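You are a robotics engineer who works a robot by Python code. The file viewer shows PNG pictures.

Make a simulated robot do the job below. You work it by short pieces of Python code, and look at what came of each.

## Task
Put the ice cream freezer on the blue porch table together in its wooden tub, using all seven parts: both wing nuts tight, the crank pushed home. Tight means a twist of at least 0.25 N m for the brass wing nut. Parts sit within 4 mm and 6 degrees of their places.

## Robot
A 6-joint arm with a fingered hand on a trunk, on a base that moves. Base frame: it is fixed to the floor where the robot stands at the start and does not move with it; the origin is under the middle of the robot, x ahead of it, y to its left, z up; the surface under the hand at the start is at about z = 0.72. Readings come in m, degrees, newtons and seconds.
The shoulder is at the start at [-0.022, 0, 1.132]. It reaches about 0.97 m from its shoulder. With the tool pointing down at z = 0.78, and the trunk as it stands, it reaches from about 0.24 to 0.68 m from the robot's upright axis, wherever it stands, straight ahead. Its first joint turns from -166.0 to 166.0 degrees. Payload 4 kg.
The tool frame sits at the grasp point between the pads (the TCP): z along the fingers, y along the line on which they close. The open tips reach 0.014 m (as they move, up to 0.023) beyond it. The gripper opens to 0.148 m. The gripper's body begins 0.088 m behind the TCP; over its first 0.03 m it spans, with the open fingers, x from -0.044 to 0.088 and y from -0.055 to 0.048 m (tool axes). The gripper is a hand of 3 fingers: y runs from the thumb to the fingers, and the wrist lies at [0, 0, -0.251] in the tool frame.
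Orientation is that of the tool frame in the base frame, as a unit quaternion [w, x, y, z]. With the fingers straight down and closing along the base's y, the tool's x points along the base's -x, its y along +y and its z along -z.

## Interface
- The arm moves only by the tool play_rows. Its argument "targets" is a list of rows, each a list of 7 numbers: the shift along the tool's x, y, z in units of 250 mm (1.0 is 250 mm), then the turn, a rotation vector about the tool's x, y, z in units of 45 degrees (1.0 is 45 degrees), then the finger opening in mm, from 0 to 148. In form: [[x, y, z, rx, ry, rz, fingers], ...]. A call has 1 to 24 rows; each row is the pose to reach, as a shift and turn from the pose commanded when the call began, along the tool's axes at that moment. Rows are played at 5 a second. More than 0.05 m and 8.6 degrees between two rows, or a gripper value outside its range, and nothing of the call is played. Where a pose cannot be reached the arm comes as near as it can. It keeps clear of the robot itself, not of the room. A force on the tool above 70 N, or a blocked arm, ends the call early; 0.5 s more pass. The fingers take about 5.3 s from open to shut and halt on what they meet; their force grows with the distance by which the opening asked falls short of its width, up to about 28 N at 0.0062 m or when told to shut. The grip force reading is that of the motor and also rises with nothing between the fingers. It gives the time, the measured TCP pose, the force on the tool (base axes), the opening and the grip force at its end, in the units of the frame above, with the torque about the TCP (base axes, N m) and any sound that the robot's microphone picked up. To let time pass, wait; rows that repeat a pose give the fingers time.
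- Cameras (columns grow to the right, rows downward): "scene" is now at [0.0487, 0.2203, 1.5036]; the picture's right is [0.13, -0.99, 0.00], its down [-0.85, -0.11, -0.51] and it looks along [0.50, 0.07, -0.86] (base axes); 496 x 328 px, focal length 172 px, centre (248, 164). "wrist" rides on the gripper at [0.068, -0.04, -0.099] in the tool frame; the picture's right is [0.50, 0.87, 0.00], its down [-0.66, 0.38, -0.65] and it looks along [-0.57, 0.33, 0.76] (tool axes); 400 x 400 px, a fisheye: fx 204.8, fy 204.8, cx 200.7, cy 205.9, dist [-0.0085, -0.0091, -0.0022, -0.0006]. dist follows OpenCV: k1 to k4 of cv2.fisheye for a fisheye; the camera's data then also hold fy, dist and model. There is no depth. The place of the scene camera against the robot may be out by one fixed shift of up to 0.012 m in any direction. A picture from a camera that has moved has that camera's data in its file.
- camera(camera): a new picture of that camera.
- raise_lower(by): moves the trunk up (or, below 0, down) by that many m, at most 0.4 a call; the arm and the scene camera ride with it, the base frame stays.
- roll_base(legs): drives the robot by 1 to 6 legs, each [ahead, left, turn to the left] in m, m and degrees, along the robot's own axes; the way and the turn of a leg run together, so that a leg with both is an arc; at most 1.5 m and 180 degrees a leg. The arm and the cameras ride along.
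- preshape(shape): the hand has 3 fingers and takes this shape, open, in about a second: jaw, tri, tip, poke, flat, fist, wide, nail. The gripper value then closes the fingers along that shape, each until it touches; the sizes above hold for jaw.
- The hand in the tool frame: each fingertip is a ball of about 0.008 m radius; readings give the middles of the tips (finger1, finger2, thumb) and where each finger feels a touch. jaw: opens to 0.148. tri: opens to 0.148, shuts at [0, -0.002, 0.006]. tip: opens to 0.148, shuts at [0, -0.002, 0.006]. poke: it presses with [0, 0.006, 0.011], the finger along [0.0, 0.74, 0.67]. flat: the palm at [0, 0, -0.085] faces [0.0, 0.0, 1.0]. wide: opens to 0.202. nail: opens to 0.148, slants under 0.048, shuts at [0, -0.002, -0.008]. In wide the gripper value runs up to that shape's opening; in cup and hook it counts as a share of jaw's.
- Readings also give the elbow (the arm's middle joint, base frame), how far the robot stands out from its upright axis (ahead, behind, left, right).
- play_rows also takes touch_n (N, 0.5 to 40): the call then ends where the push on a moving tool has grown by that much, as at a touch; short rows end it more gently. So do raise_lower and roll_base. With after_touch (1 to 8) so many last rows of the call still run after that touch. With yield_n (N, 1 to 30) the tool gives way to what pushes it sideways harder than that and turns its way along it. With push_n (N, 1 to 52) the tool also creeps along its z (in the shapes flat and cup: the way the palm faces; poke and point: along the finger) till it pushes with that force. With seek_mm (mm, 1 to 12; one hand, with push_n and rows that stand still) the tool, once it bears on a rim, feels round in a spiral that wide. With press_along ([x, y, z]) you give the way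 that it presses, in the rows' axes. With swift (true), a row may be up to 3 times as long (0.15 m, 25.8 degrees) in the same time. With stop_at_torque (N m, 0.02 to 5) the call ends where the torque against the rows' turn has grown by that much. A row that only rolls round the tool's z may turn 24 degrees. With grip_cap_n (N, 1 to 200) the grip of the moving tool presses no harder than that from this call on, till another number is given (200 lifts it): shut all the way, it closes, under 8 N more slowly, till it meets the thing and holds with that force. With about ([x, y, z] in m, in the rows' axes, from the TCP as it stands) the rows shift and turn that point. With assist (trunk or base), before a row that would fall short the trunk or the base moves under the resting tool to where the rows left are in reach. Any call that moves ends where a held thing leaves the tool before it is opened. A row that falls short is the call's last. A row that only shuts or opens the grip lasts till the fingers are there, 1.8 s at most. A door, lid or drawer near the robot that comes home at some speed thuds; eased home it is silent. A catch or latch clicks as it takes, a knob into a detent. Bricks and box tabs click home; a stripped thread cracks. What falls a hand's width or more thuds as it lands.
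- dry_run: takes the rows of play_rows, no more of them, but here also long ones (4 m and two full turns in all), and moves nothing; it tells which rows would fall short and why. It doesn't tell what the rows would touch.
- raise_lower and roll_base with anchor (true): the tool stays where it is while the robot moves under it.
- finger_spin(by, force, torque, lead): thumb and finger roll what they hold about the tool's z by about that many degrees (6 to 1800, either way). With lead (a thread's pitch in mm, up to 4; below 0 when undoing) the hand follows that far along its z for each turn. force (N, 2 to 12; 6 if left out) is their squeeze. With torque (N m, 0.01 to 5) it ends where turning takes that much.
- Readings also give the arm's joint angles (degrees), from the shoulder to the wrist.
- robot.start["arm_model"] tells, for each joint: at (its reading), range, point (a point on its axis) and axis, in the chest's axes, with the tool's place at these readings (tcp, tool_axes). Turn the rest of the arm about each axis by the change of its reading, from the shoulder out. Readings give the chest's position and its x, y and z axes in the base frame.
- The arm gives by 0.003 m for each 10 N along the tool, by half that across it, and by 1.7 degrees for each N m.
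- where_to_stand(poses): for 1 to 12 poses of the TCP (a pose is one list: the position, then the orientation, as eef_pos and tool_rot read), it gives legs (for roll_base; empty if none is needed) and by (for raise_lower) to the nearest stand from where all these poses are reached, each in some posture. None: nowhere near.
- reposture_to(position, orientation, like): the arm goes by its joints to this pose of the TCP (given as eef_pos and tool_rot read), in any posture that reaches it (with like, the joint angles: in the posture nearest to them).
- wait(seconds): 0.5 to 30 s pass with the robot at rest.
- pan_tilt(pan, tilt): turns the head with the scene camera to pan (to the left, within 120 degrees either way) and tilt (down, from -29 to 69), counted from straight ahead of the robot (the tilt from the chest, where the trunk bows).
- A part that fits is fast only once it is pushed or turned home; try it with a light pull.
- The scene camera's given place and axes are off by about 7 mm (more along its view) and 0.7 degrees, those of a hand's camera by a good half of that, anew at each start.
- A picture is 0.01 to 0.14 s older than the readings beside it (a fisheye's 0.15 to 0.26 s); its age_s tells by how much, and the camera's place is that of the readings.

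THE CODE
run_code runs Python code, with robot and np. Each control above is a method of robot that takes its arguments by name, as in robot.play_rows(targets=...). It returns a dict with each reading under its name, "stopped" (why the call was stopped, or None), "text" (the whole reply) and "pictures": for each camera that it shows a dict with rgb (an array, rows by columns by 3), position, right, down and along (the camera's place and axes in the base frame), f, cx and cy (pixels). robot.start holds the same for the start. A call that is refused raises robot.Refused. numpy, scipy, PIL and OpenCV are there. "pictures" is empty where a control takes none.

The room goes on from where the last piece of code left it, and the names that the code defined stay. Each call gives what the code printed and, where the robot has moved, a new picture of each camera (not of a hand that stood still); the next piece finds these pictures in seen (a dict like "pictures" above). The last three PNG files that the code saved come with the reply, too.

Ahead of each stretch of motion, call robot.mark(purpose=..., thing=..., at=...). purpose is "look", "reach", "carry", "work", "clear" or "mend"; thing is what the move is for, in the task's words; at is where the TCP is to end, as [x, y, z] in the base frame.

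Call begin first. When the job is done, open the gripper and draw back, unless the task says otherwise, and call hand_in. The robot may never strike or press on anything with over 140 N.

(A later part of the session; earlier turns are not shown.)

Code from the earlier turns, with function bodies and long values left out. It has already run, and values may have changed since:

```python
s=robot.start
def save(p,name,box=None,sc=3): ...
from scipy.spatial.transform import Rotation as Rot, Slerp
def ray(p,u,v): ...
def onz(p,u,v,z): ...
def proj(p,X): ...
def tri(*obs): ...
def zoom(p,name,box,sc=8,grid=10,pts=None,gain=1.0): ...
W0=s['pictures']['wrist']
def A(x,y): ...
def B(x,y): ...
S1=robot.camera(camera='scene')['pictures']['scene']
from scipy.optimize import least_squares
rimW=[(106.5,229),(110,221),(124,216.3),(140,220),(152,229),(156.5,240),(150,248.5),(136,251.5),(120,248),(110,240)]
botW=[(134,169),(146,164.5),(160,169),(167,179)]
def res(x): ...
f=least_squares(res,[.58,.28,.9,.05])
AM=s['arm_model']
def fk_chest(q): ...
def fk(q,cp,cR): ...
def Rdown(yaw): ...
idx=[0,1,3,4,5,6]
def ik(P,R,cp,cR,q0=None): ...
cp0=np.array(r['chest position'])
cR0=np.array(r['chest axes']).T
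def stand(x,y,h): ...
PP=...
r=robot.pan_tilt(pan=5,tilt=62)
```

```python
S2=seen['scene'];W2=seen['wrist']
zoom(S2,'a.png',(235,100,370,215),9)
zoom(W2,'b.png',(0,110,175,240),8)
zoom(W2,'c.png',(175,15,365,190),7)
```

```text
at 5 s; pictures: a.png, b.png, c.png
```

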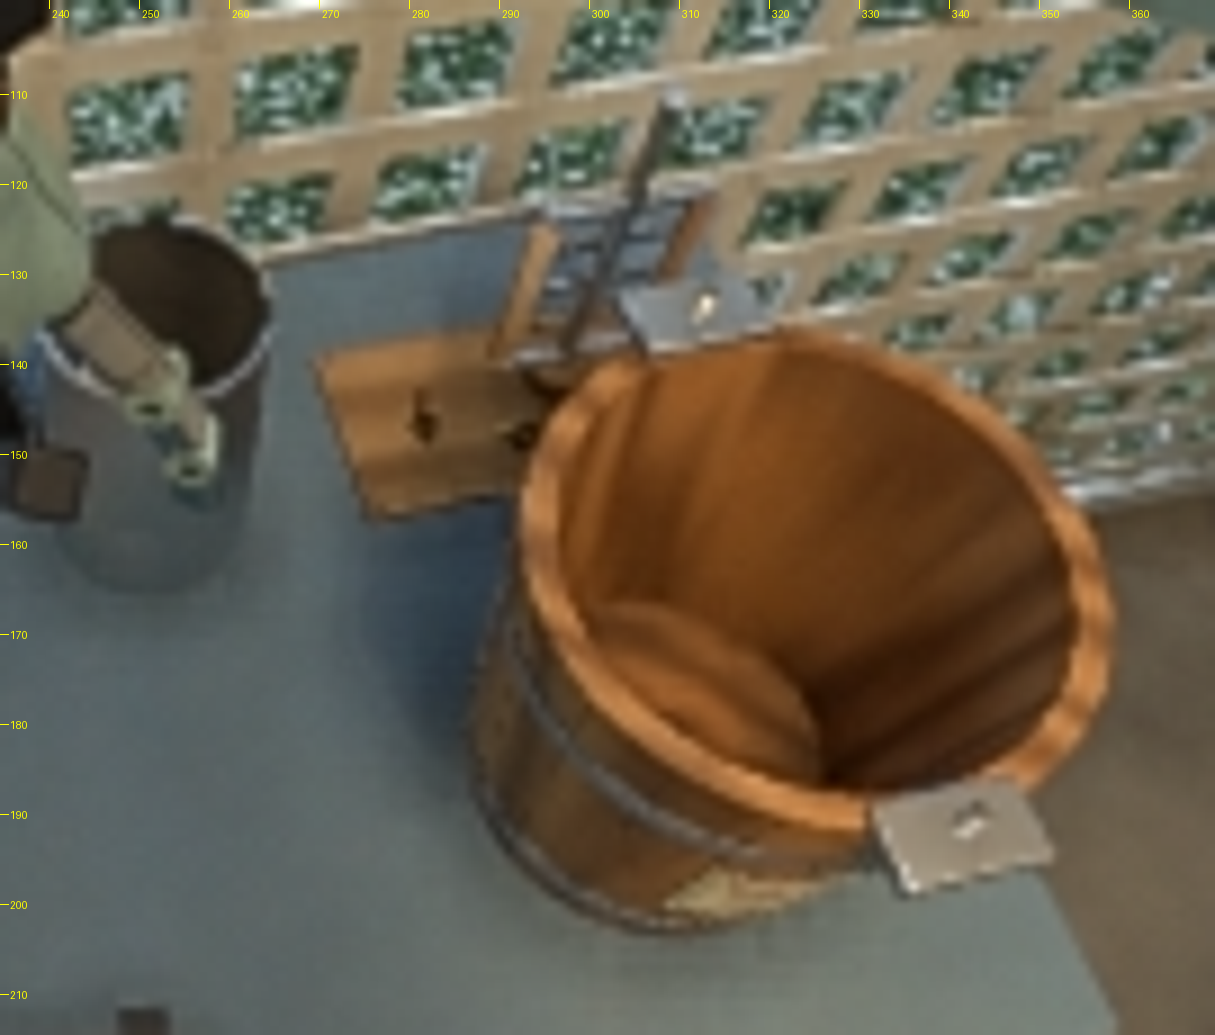

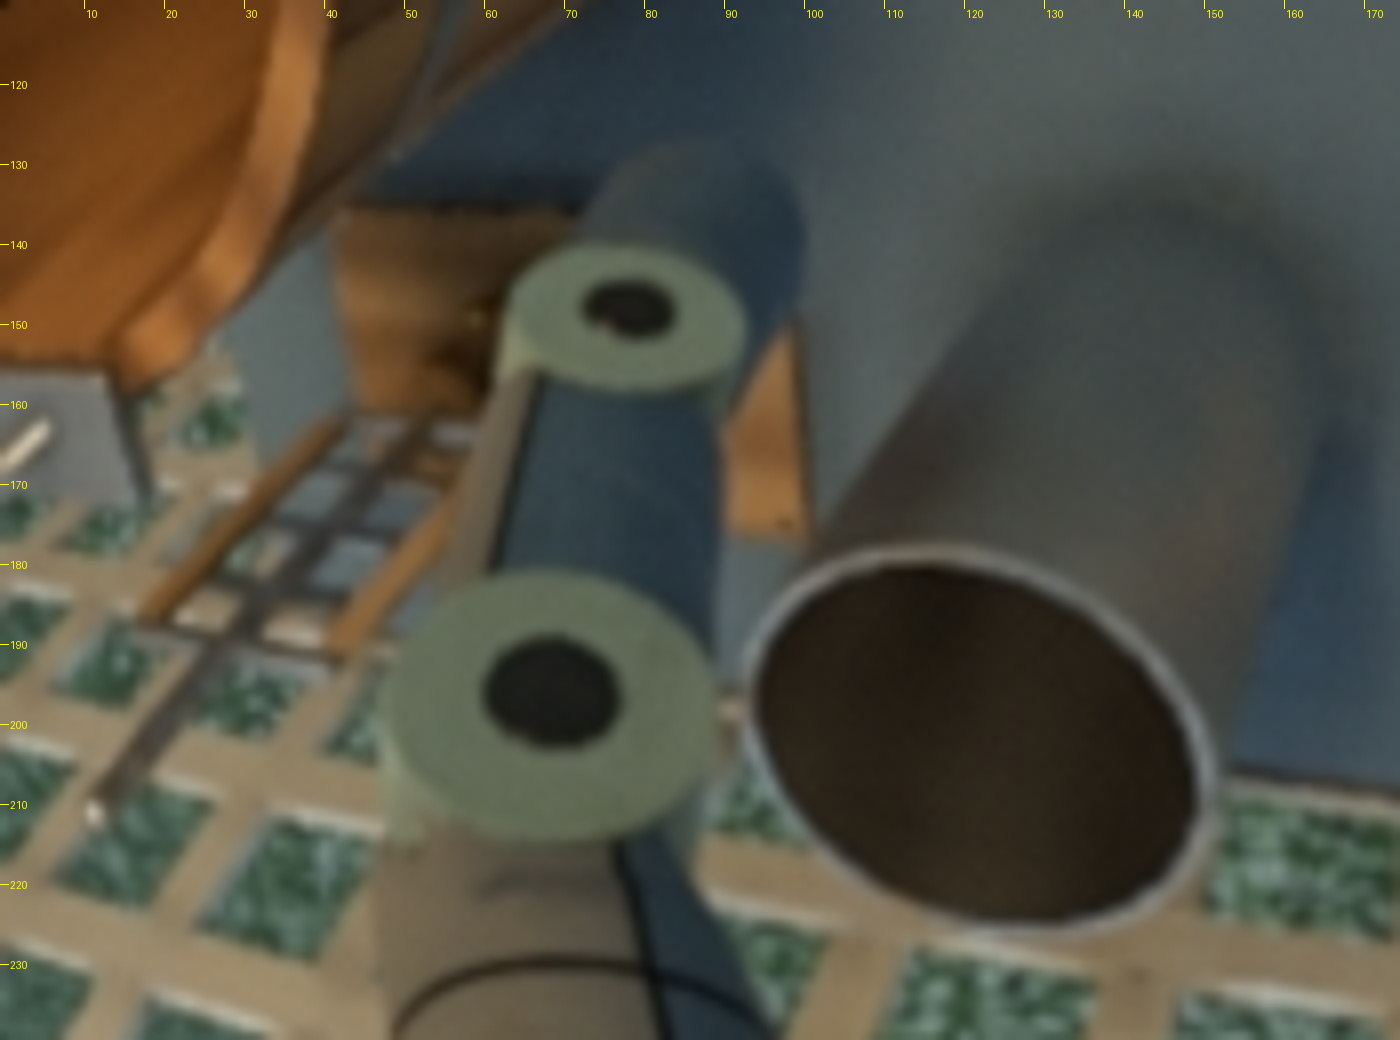

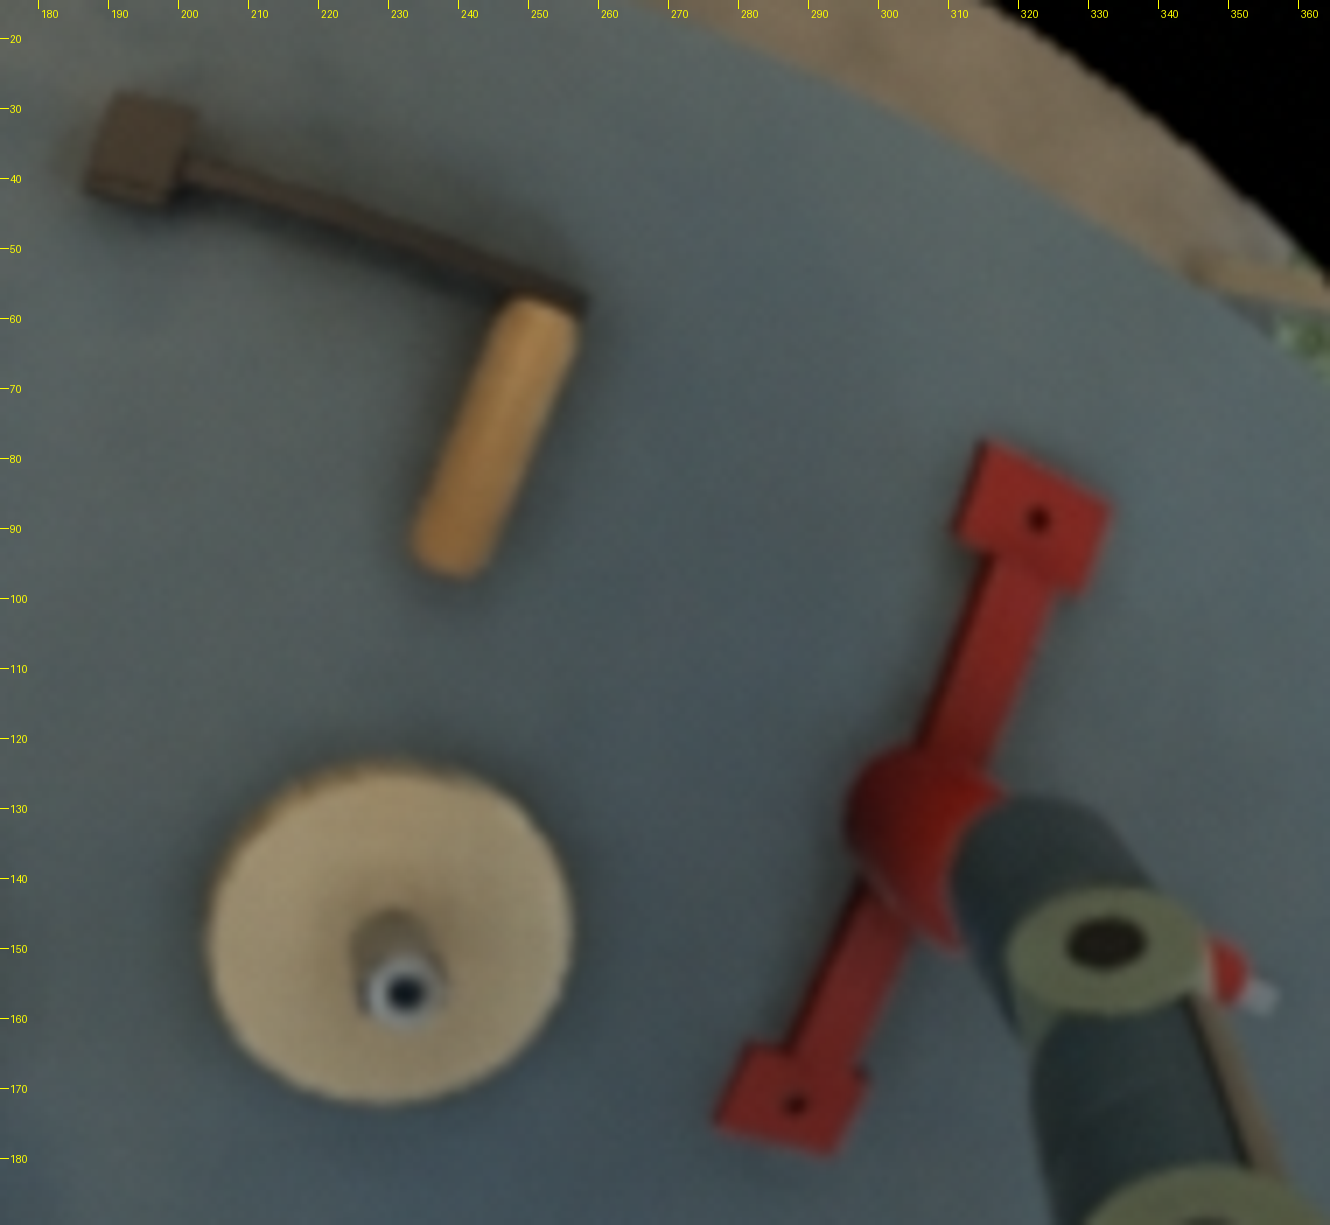

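```python
from scipy.interpolate import CubicSpline
from scipy.ndimage import gaussian_filter1d, map_coordinates
last=r; GR=148.
def pose(r=None):
    r=r or last;q=r['tool_rot'];return np.array(r['eef_pos']),Rot.from_quat([q[1],q[2],q[3],q[0]]).as_matrix()
def yawof(R): 
    M=R@np.diag([-1.,1,-1]);return np.round(Rot.from_matrix(M).as_euler('ZYX',degrees=True),2)
def show(r):
    p,R=pose(r)
    ex={k:v for k,v in r.items() if k not in ('text','pictures','t','eef_pos','tool_rot','wrist_force','ft_torque','grip_width','grip_force','shape','fingertips','joint angles','elbow','trunk travel left (down, up)','robot x, y, heading','stands out','chest position','chest axes','head pan, tilt')}
    print('t',r['t'],'p',p,'ypr',yawof(R),'F',r['wrist_force'],'T',r['ft_torque'],'w',r['grip_width'],'gf',r['grip_force'],'q',r['joint angles'],ex)
def row(P,R,g,base=None):
    p0,R0=base or pose()
    return list(R0.T@(np.array(P)-p0)/0.25)+list(np.degrees(Rot.from_matrix(R0.T@R).as_rotvec())/45)+[float(g)]
def play(rows,**kw):
    global last,GR
    r=robot.play_rows(targets=[[float(x) for x in a] for a in rows],**kw);last=r;GR=rows[-1][6];show(r);return r
def path(wps,R1=None,g=None,v=0.04,w=7.5,rnd=0.03,rspan=(0,1),gspan=(0,1),ease=True):
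    p0,R0=pose();R1=R0 if R1 is None else R1;g=GR if g is None else g
    P=np.array([p0]+[np.array(x,float) for x in wps]);L=np.r_[0,np.cumsum(np.linalg.norm(np.diff(P,axis=0),axis=1)+1e-9)]
    u=np.linspace(0,L[-1],600);D=np.c_[[np.interp(u,L,P[:,i]) for i in range(3)]].T
    if len(wps)>1 and rnd>0:
        E=np.r_[2*D[0]-D[:0:-1],D,2*D[-1]-D[-2::-1]];D=gaussian_filter1d(E,min(140,rnd/(L[-1]/600)),axis=0)[599:1199]
    rv=R1 if np.shape(R1)==(3,) else Rot.from_matrix(R1@R0.T).as_rotvec()
    ang=np.degrees(np.linalg.norm(rv));uu=np.linspace(0,1,600)
    fr=np.clip((uu-rspan[0])/(rspan[1]-rspan[0]),0,1)
    c=np.r_[0,np.cumsum(np.maximum(np.linalg.norm(np.diff(D,axis=0),axis=1)/v,np.diff(fr)*ang/w)+1e-9)]
    n=max(1,int(np.ceil(c[-1]-1e-4)))
    if ease and n>=3: st=np.r_[.35,.7,np.ones(max(0,n-2)),.7,.35]
    else: st=np.ones(n)
    ss=np.interp(np.cumsum(st)/st.sum()*c[-1],c,uu);out=[]
    for x in ss:
        out.append((np.array([np.interp(x,uu,D[:,i]) for i in range(3)]),Rot.from_rotvec(rv*np.interp(x,uu,fr)).as_matrix()@R0,GR+(g-GR)*np.clip((x-gspan[0])/(gspan[1]-gspan[0]),0,1)))
    return out
def go(wps,R1=None,g=None,v=0.04,w=7.5,rnd=0.03,rspan=(0,1),gspan=(0,1),dry=False,ease=True,**kw):
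    T=path(wps,R1,g,v,w,rnd,rspan,gspan,ease);base=pose()
    if dry:
        k=int(np.ceil(len(T)/24));print(len(T),robot.dry_run(targets=[[float(x) for x in row(*t)] for t in T[::-1][::k][::-1]])['text']);return T
    nc=int(np.ceil(len(T)/24));k=int(np.ceil(len(T)/nc))
    for i in range(0,len(T),k):
        ch=T[i:i+k];r=play([row(*t,base=base) for t in ch],**kw);base=ch[-1][:2]
        if r['stopped']: break
    return r
def grip(g,n=2,**kw): return play([[0,0,0,0,0,0,g]]*n,**kw)
def wpic():
    import time; time.sleep(0.3)
    p=robot.camera(camera='wrist')['pictures']['wrist'];p['pose']=pose();return p
def spic(): return robot.camera(camera='scene')['pictures']['scene']
W0['pose']=pose(s);W2['pose']=pose()
rim2=[(92.7,198),(96,187),(105,180),(116,178.5),(130,182),(143,191),(150.5,207),(146,219),(128,226),(112,223),(98,212)]
def res(x):
    return [np.linalg.norm(onz(W,u,v,x[2])[:2]-x[:2])-x[3] for W,rr in((W0,rimW),(W2,rim2)) for u,v in rr]
f=least_squares(res,[.58,.28,.9,.05]);print(f.x,f.fun)
print('dasher top',tri((W0,28,238),(W2,11,211)),tri((W0,28,238),(W2,11,211),(S2,309.3,110)))
go([[0.55,0.295,1.02],[0.585,0.287,0.97]],Rdown(0))
W3=wpic();S3=spic()
zoom(W3,'a.png',(0,0,400,400),3,grid=20)
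```

```text
[0.5772 0.2875 0.9183 0.0541] [-0.0014 -0.0008  0.0005  0.0004 -0.0008 -0.001  -0.0027 -0.0014  0.0029
  0.0017 -0.0012 -0.0016 -0.0003  0.0003  0.001   0.0018  0.0014 -0.
 -0.0005  0.0013  0.0003]
dasher top (array([0.6941, 0.05  , 0.9607]), [0.0012, 0.0012]) (array([0.6962, 0.0462, 0.9581]), [0.0031, 0.0024, 0.0049])
t 7.3 p [0.5859 0.2869 0.9714] ypr [0.   0.11 0.  ] F [0.1, 0.6, 1.1] T [-0.01, 0.01, -0.01] w 0.1476 gf 0.0 q [-25.3, 35.9, 0.0, 81.4, -3.6, 56.4, -62.8] {'stopped': None, "joints allow a turn about the tool's z of": [230.0, -110.0]}
at 7 s; pictures: scene, wrist, a.png
```

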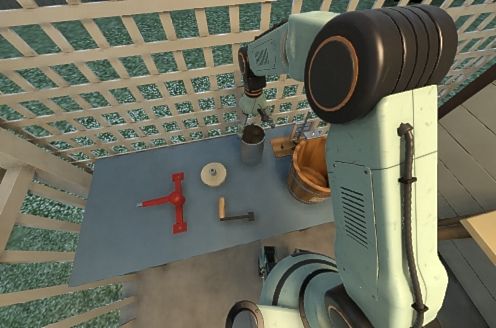

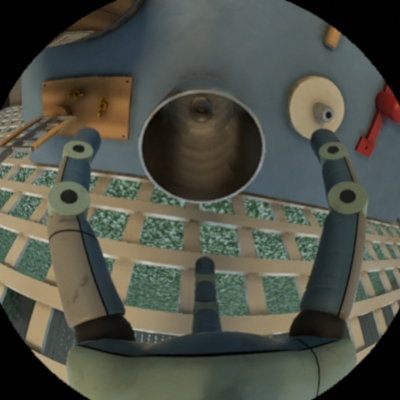

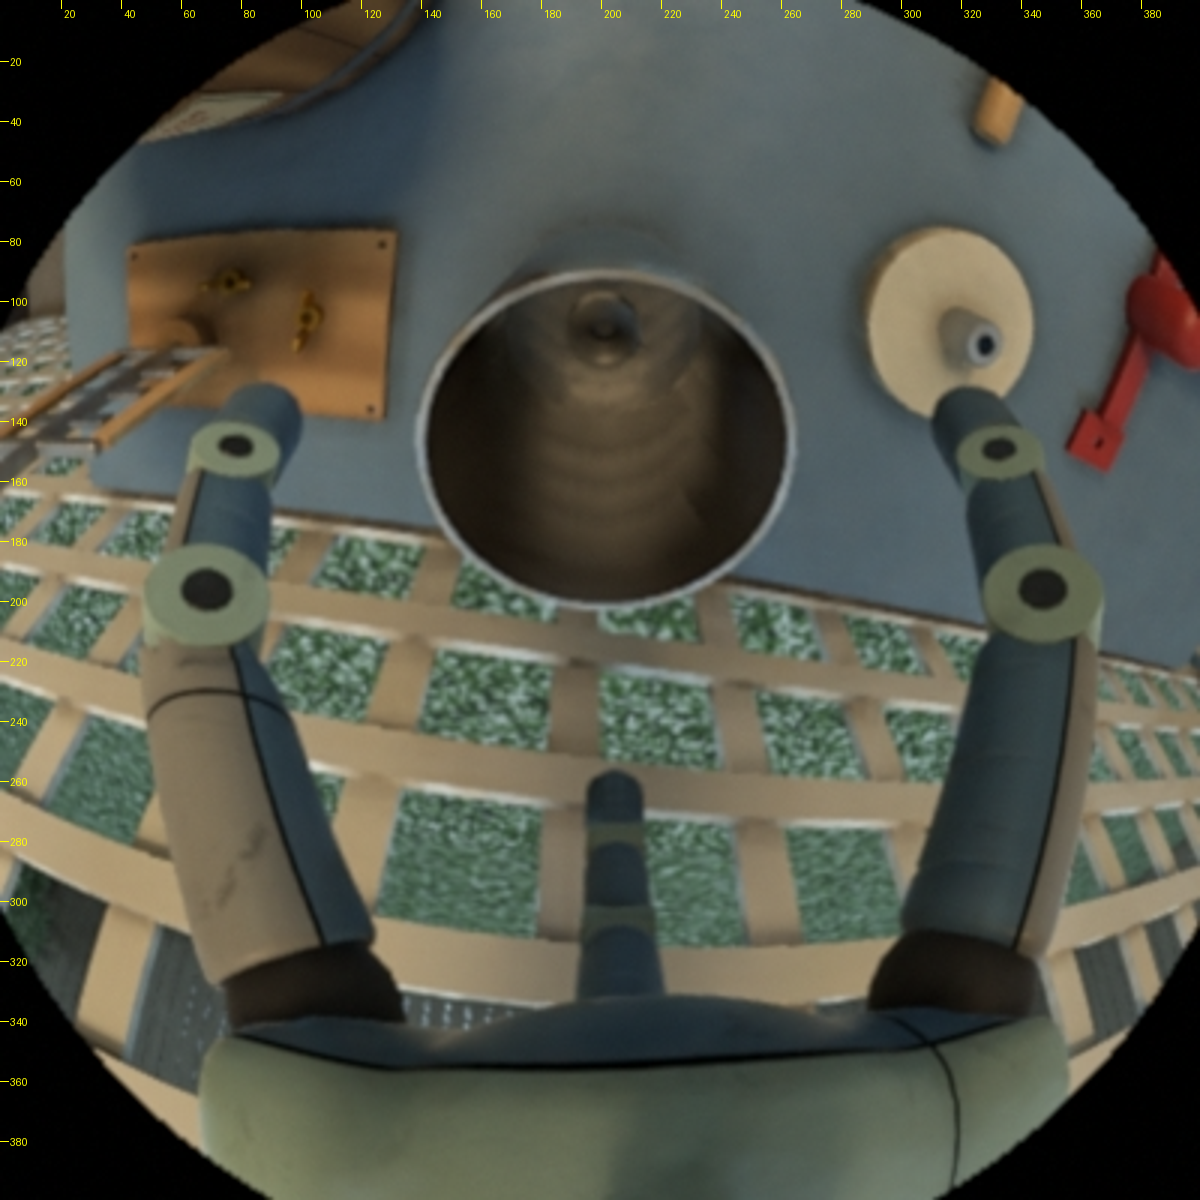

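```python
def tips(r=None):
    r=r or last;p,R=pose(r);return np.array(r['fingertips'])@R.T+p
def ballpts(W,c,rad,n=24):
    d=c-W['position'];d/=np.linalg.norm(d);a=np.cross(d,[0.3,0.2,1]);a/=np.linalg.norm(a);b=np.cross(d,a)
    t=np.linspace(0,2*np.pi,n,endpoint=False);return c+rad*(np.outer(np.cos(t),a)+np.outer(np.sin(t),b))
def circ(c,rad,n=48):
    t=np.linspace(0,2*np.pi,n,endpoint=False);return np.array(c)+rad*np.c_[np.cos(t),np.sin(t),0*t]
for W in (W0,W2,W3):
    p,R=W['pose'];print(R.T@(W['position']-p),R.T@W['right'],R.T@W['along'])
pts=np.vstack([ballpts(W3,c,0.008) for c in tips()])
zoom(W3,'a.png',(40,70,210,290),6,pts=pts)
zoom(W3,'b.png',(190,70,400,290),6,pts=pts)
zoom(W3,'c.png',(30,65,140,155),12,gain=1.4)
```

```text
[ 0.0682 -0.0396 -0.1003] [0.4994 0.8664 0.0022] [-0.5676  0.3253  0.7564]
[ 0.0686 -0.0397 -0.1002] [0.5021 0.8648 0.0009] [-0.5657  0.3277  0.7567]
[ 0.0687 -0.0392 -0.1008] [ 0.5009  0.8655 -0.0002] [-0.5657  0.3275  0.7568]
at 7 s; pictures: a.png, b.png, c.png
```

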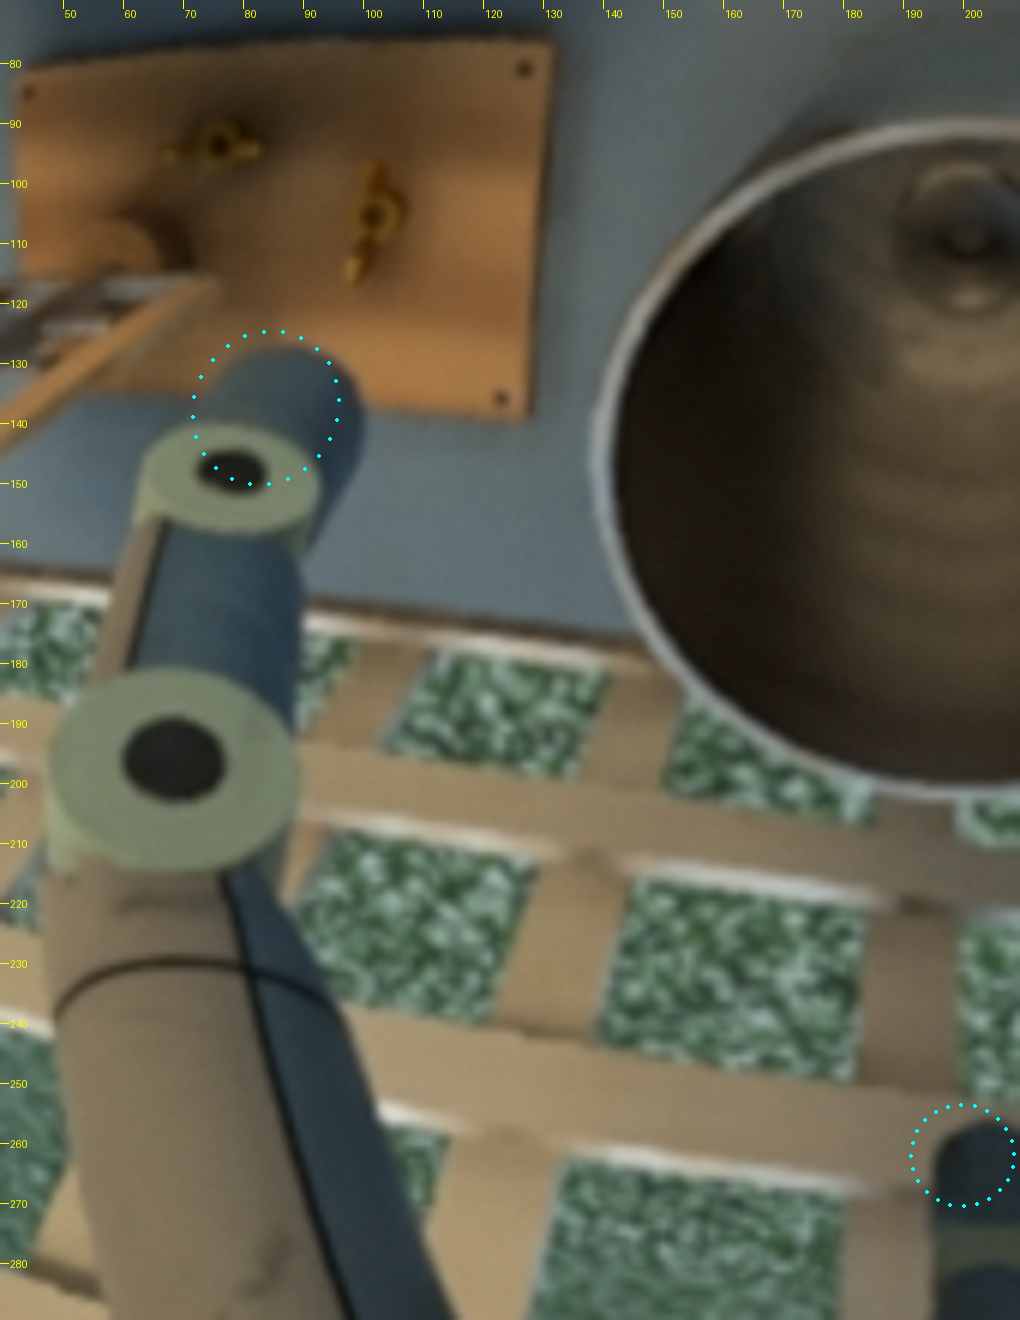

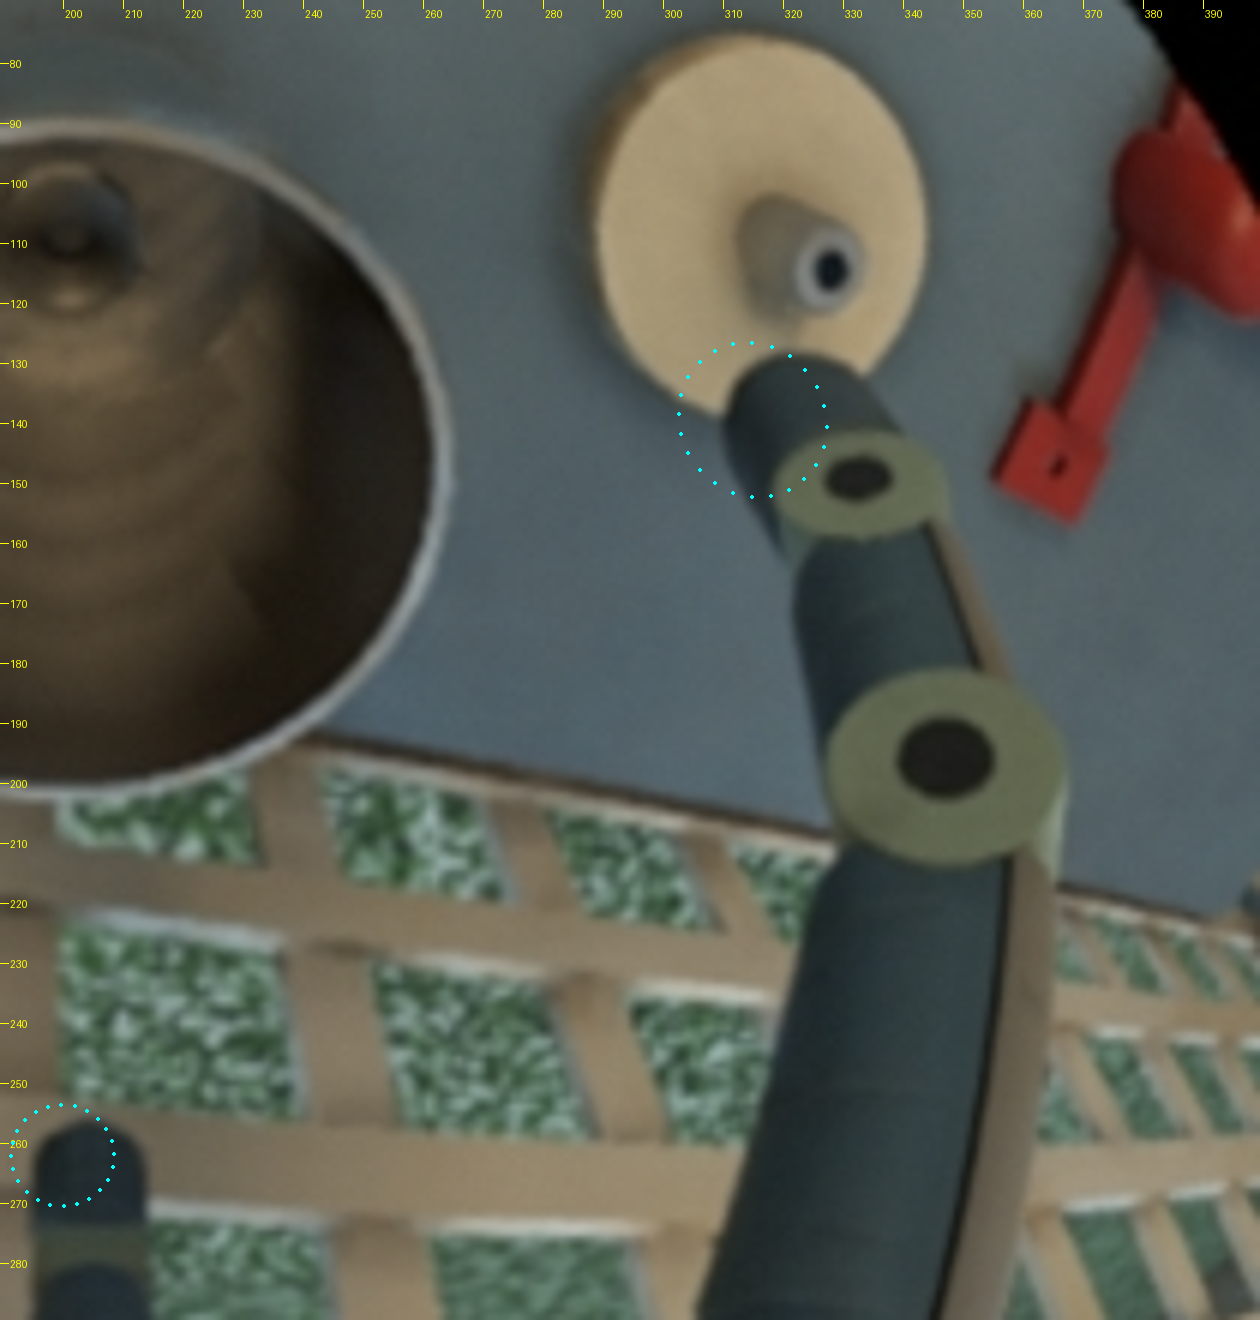

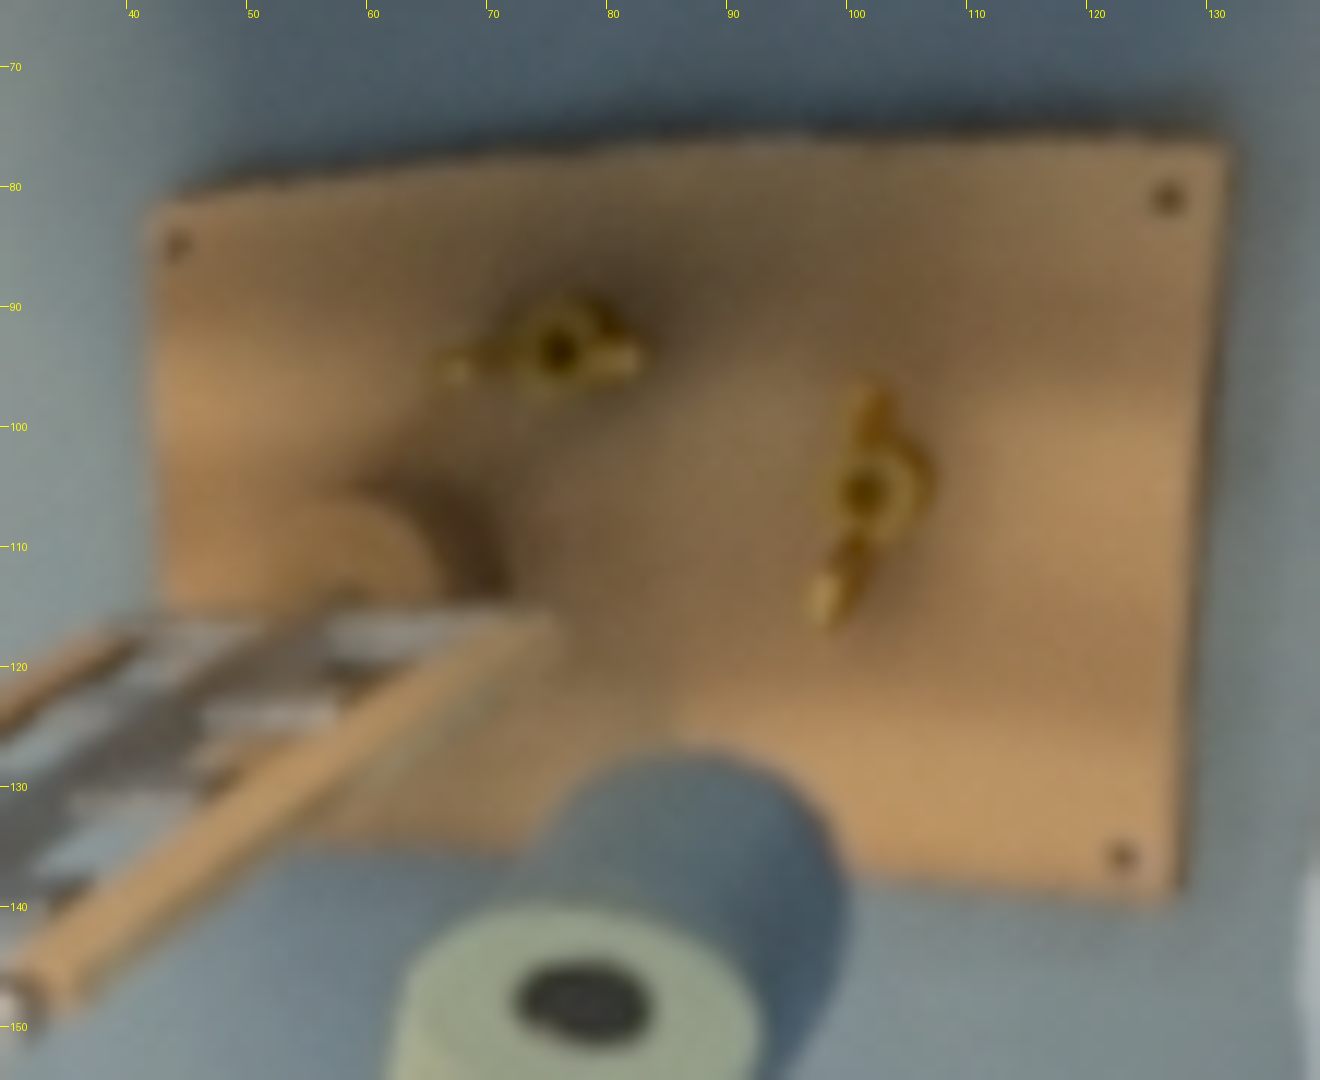

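```python
def camR(p):
    M=np.c_[p['right'],p['down'],p['along']];U,_,V=np.linalg.svd(M);return U@V
tc=np.mean([W['pose'][1].T@(W['position']-W['pose'][0]) for W in (W0,W2,W3)],axis=0)
Rc=Rot.from_matrix([W['pose'][1].T@camR(W) for W in (W0,W2,W3)]).mean().as_matrix()
def tcp_of(W):
    W=W.get('raw',W);R=camR(W)@Rc.T;return W['position']-R@tc,R
CAL=np.zeros(6)
def cal(W,x=None):
    x=CAL if x is None else x;W=W.get('raw',W);R=camR(W);o=dict(W);o['raw']=W
    o['position']=W['position']+R@x[:3];R=R@Rot.from_rotvec(x[3:6]).as_matrix()
    o['right'],o['down'],o['along']=R.T;return o
def gray(W): return W['rgb'].astype(float).mean(2)
def blob(W,u,v,rad=3,sign=-1):
    G=sign*gray(W)
    for _ in range(6):
        uu,vv=np.meshgrid(np.arange(-rad,rad+.01,.25),np.arange(-rad,rad+.01,.25));m=uu**2+vv**2<=rad*rad
        a=map_coordinates(G,[vv[m]+v,uu[m]+u],order=1);w=np.clip(a-(a.max()+np.percentile(a,25))/2,0,None)
        u+=(w*uu[m]).sum()/w.sum();v+=(w*vv[m]).sum()/w.sum()
    return round(u,2),round(v,2)
def edges(W,uv,nrm,span=3,mode='grad'):
    out=[];t=np.arange(-span,span+.01,.1);I=W['rgb'].astype(float)
    from scipy.ndimage import spline_filter
    I=[spline_filter(I[:,:,c]) for c in range(3)]
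    for p,n in zip(uv,nrm):
        tn=np.array([-n[1],n[0]])
        a=np.mean([np.c_[[map_coordinates(I[c],[p[1]+t*n[1]+k*tn[1],p[0]+t*n[0]+k*tn[0]],order=3,prefilter=False) for c in range(3)]] for k in(-1,0,1)],axis=0)
        a=gaussian_filter1d(a,5,axis=1,mode='nearest')
        sc=np.linalg.norm(np.gradient(a,axis=1),axis=0) if mode=='grad' else a.mean(0)*(1 if mode=='bright' else -1)
        out.append(p+t[np.argmax(sc)]*n)
    return np.array(out)
def loop_edges(W,pts,span=3,mode='grad'):
    uv=proj(W,pts);d=np.roll(uv,-1,0)-np.roll(uv,1,0);n=np.c_[d[:,1],-d[:,0]];n/=np.linalg.norm(n,axis=1)[:,None]
    return edges(W,uv,n,span,mode)
def arc(W,c,rad,a0,a1,n=9,span=3):
    t=np.radians(np.linspace(a0,a1,n));N=np.c_[np.cos(t),-np.sin(t)];return edges(W,np.array(c)+rad*N,N,span)
def rays(p,uv): return np.array([ray(p,u,v)[1] for u,v in uv])
def onzs(p,uv,z): d=rays(p,uv);return p['position']+d*((z-p['position'][2])/d[:,2])[:,None]
def tipnom(w,z=0.006): r_=w/2+0.008;return np.array([[r_*.866,r_*.5,z],[-r_*.866,r_*.5,z],[0,-r_,z]])
TIPOBS=[(W3,tipnom(.1478)[2],arc(W3,(87,140),13,-10,140)),(W3,tipnom(.1478)[0],arc(W3,(323,141),13,50,195)),(W3,tipnom(.1478)[1],arc(W3,(204.4,265.5),9,10,170))]
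FE={'lid':[(W0,229,187),(W2,232.4,156.3),(W3,328,114.6)],'ffar':[(W0,280.5,196.2),(W2,288.2,172.3),(W3,366,147.2)],'fnear':[(W0,316.5,120.2),(W2,322.9,88.8)],'sNL':[(W0,102.2,169.2),(W3,126.9,81)],'sFL':[(W2,97.5,175),(W3,123,136)]}
for k in FE:
    FE[k]=[(W,*blob(W,u,v,1.6 if k[0]=='s' else 3)) for W,u,v in FE[k]];print(k,[o[1:] for o in FE[k]])
rim3=arc(W3,(201.3,146.5),59,0,345,24,6)
t=np.radians(np.arange(0,360,15));N=np.c_[np.cos(t),np.sin(t)]
rim3=edges(W3,np.array([201.3,146.5])+N*[61.7,55.4],N,3,'bright')
CI={'can':([.58,.287,.915,.054],[(W0,np.array(rimW)),(W2,np.array(rim2)),(W3,rim3)])}
def BA(verbose=True):
    global CAL
    ks=list(FE);cs=list(CI)
    x0=np.r_[CAL,0.0082,np.concatenate([tri(*[(cal(W),u,v) for W,u,v in FE[k]])[0] for k in ks]),np.concatenate([CI[k][0] for k in cs])]
    def parts(x):
        C={}
        def c(W):
            if id(W) not in C: C[id(W)]=cal(W,x[:6])
            return C[id(W)]
        o={'prior':np.r_[x[:3]/.003,x[3:6]/np.radians(.35),(x[6]-.0082)/.0003]*.4}
        tt=[]
        for W,tp,uv in TIPOBS:
            p,R=tcp_of(W);d=p+R@tp-c(W)['position'];L=np.linalg.norm(d)
            tt+=list(.5*205*(np.arccos(rays(c(W),uv)@d/L)-np.arcsin(x[6]/L)))
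        o['tips']=np.array(tt)
        for i,k in enumerate(ks): o[k]=np.concatenate([proj(c(W),x[7+3*i:10+3*i])[0]-[u,v] for W,u,v in FE[k]])
        j=7+3*len(ks)
        for i,k in enumerate(cs):
            y=x[j+4*i:j+4*i+4]
            o[k]=np.concatenate([.5*205*(np.linalg.norm(onzs(c(W),uv,y[2])[:,:2]-y[:2],axis=1)-y[3])/np.linalg.norm(W['position']-y[:3]) for W,uv in CI[k][1]])
        return o
    f=least_squares(lambda x:np.concatenate(list(parts(x).values())),x0,x_scale=.001,loss='soft_l1',f_scale=.5)
    CAL=f.x[:6];sd=.4*np.sqrt(np.diag(np.linalg.inv(f.jac.T@f.jac)));o=parts(f.x)
    print('cal mm',CAL[:3]*1e3,'deg',np.degrees(CAL[3:]),'sd',sd[:3]*1e3,np.degrees(sd[3:6]),'tipr',f.x[6],'tip rms',np.std(o['tips']))
    out={k:f.x[7+3*i:10+3*i] for i,k in enumerate(ks)};j=7+3*len(ks)
    out.update({k:f.x[j+4*i:j+4*i+4] for i,k in enumerate(cs)})
    if verbose:
        for k in out: print(k,out[k],round(np.sqrt(np.mean(o[k]**2)),2))
    return out
M=BA();print(tcp_of(W3)[0],yawof(tcp_of(W3)[1]))
p,R=tcp_of(W3)
for u,v in [(78,148),(68.4,196),(100,325)]:
    o,d=ray(cal(W3),u,v);o=R.T@(o-p);d=R.T@d;print(o+d*(0.009-o[0])/d[0])
```

```text
lid [(np.float64(229.07), np.float64(187.4)), (np.float64(232.45), np.float64(156.46)), (np.float64(328.1), np.float64(114.58))]
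ffar [(np.float64(281.18), np.float64(196.95)), (np.float64(288.31), np.float64(172.41)), (np.float64(366.0), np.float64(147.4))]
fnear [(np.float64(316.65), np.float64(120.32)), (np.float64(322.92), np.float64(88.79))]
sNL [(np.float64(102.08), np.float64(169.26)), (np.float64(126.91), np.float64(81.09))]
sFL [(np.float64(97.97), np.float64(175.21)), (np.float64(123.04), np.float64(136.02))]
cal mm [-4.0089 -1.8755  2.2189] deg [0.2299 0.275  0.1761] sd [0.5193 0.5663 0.3848] [0.1447 0.1667 0.1368] tipr 0.008623499594815315 tip rms 0.1385901358909643
lid [0.4615 0.4619 0.764 ] 0.3
ffar [0.4306 0.6373 0.7228] 0.27
fnear [0.1993 0.5517 0.7326] 0.05
sNL [0.5997 0.1518 0.7227] 0.16
sFL [0.7018 0.1841 0.7166] 0.17
can [0.587  0.2856 0.9054 0.0558] 0.26
[0.5856 0.2873 0.9717] [0.01 0.16 0.05]
[ 0.009  -0.077  -0.0166]
[ 0.009  -0.0652 -0.0467]
[ 0.009  -0.0401 -0.0856]
at 7 s; pictures: none, as the robot has not moved
```

```python
robot.mark(purpose="reach",thing="can",at=[0.587,0.2856,0.885])
go([[0.587,0.2856,0.885]],Rdown(0),g=132,v=0.025)
r=grip(100,2);print(r['text'])
W4=wpic();zoom(cal(W4),'a.png',(0,0,400,400),3,grid=20,pts=np.vstack([ballpts(W4,c,0.0085) for c in tips()]+[circ(M['can'][:3],M['can'][3])]))
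```

```text
t 9.0 p [0.5863 0.285  0.8831] ypr [0. 0. 0.] F [-0.8, 0.6, 0.6] T [0.03, -0.04, 0.02] w 0.1269 gf 0.1 q [-24.7, 43.4, 0.0, 83.5, -4.1, 46.6, -62.7] {'stopped': None, "joints allow a turn about the tool's z of": [230.0, -110.0]}
t 10.4 p [0.5864 0.2854 0.8833] ypr [0. 0. 0.] F [0.0, 0.7, 0.2] T [-0.01, -0.02, 0.03] w 0.0989 gf 0.1 q [-24.7, 43.4, 0.0, 83.5, -4.1, 46.7, -62.6] {'stopped': None, 'mean force': [0.02, 0.04, -0.16], "joints allow a turn about the tool's z of": [230.0, -110.0]}
t: 10.4
eef_pos: [0.5864, 0.2854, 0.8833]
tool_rot: [0.0, 0.0, 1.0, 0.0]
wrist_force: [0.0, 0.7, 0.2]
mean force: [0.02, 0.04, -0.16]
ft_torque: [-0.01, -0.02, 0.03]
grip_width: 0.0989
grip_force: 0.1
shape: jaw
fingertips: [[0.0499, 0.0292, 0.0064], [-0.0498, 0.0284, 0.0058], [0.0002, -0.0584, 0.0054]]
joint angles: [-24.7, 43.4, 0.0, 83.5, -4.1, 46.7, -62.6]
elbow: [0.338, 0.1587, 1.3442]
joints allow a turn about the tool's z of: [230.0, -110.0]
trunk travel left (down, up): [-0.281, 0.036]
robot x, y, heading: [0.0723, 0.0383, 0.2]
stands out: [0.587, 0.273, 0.335, 0.26]
chest position: [0.0219, 0.0402, 1.1355]
chest axes: [[0.9921, 0.001, -0.1252], [-0.001, 1.0, 0.0], [0.1252, 0.0001, 0.9921]]
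head pan, tilt: [5.0, 62.0]
at 10 s; pictures: scene, wrist, a.png
```

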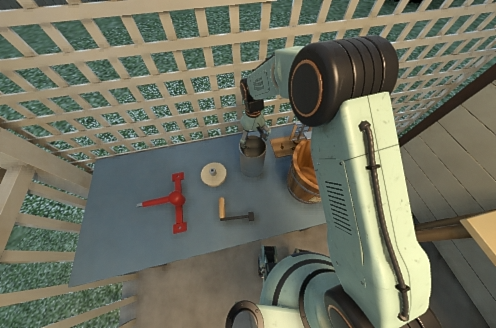

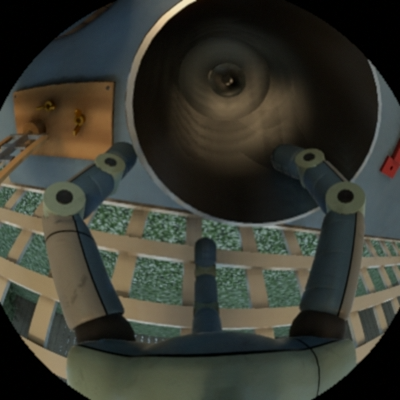

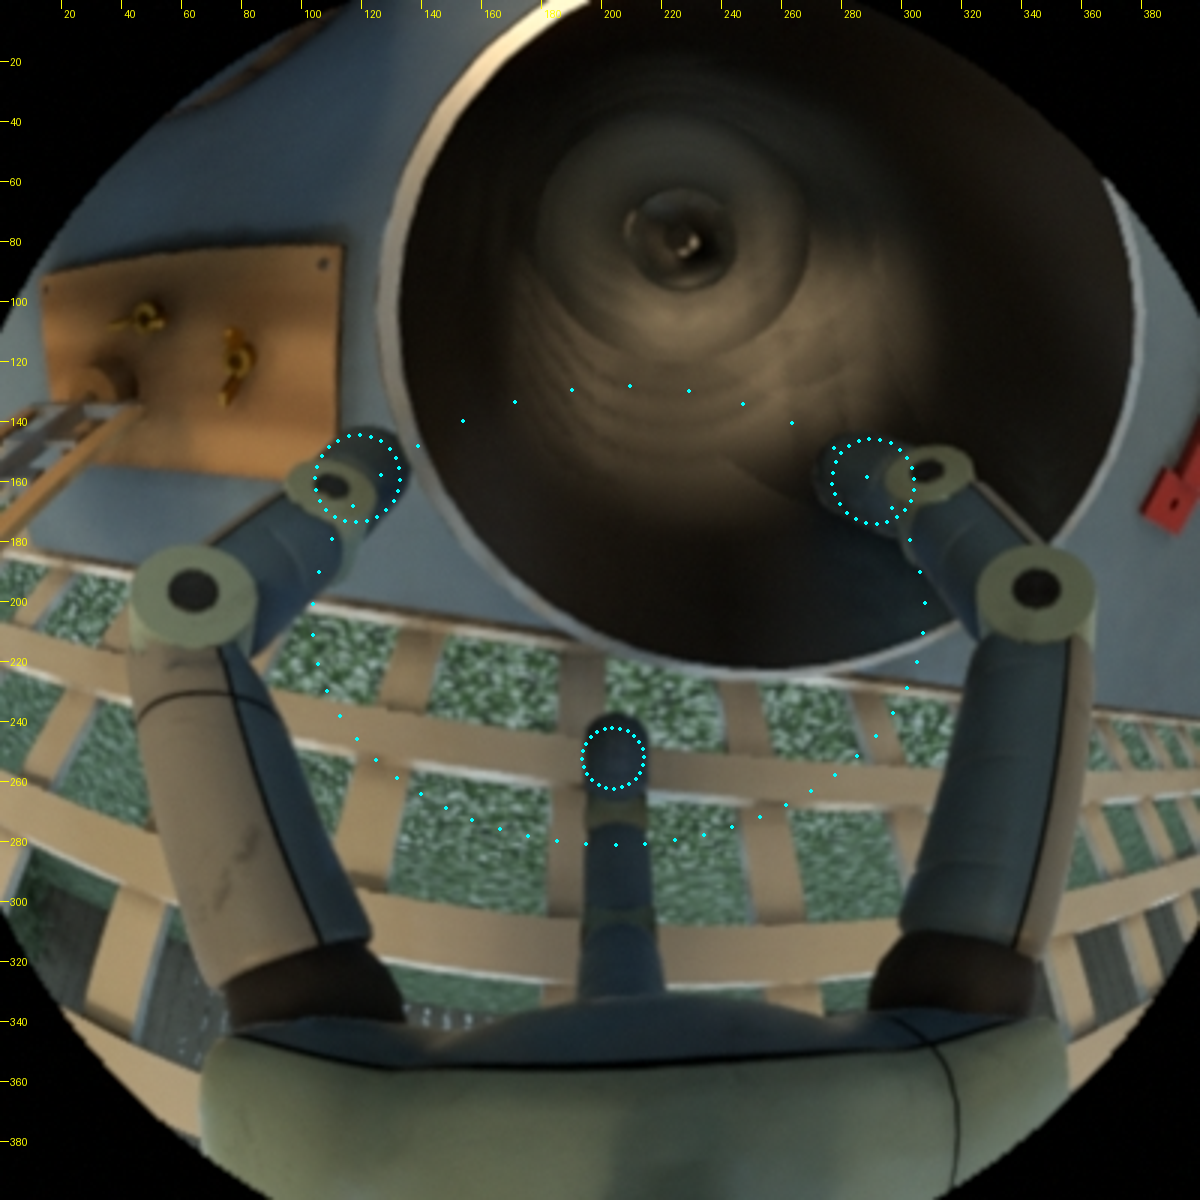

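```python
S4=spic()
zoom(S3,'a.png',(215,90,295,190),10);zoom(S4,'b.png',(215,90,295,190),10)
W4b=wpic();zoom(W4b,'c.png',(100,0,400,300),4,gain=1.8,grid=20)
c4=cal(W4)
print(proj(c4,[M['sNL'],M['ffar']]))
rim4=np.array([(185,2),(150,33),(133,70),(128,103),(135,143),(155,181),(195,214),(250,224),(310,210),(352,177),(372,140),(378,103),(373,72)])
for z in (.905,.89,.88,.87,.86):
    P=onzs(c4,rim4,z)[:,:2];f=least_squares(lambda x:np.linalg.norm(P-x[:2],axis=1)-x[2],[.53,.28,.05]);print(z,f.x,np.std(f.fun))
print(onz(c4,226,80,.725),onz(cal(W3),201,109,.725))
```

```text
[[106.16    89.662 ]
 [389.8449 168.6492]]
0.905 [0.5222 0.2773 0.0558] 0.0005329305706077281
0.89 [0.5229 0.2846 0.0671] 0.0006414084981010154
0.88 [0.5234 0.2894 0.0747] 0.0007137271164289289
0.87 [0.5238 0.2942 0.0823] 0.0007860457347573993
0.86 [0.5243 0.299  0.0899] 0.0008583643530858735
[0.5228 0.2804 0.725 ] [0.5885 0.2876 0.725 ]
at 10 s; pictures: a.png, b.png, c.png
```

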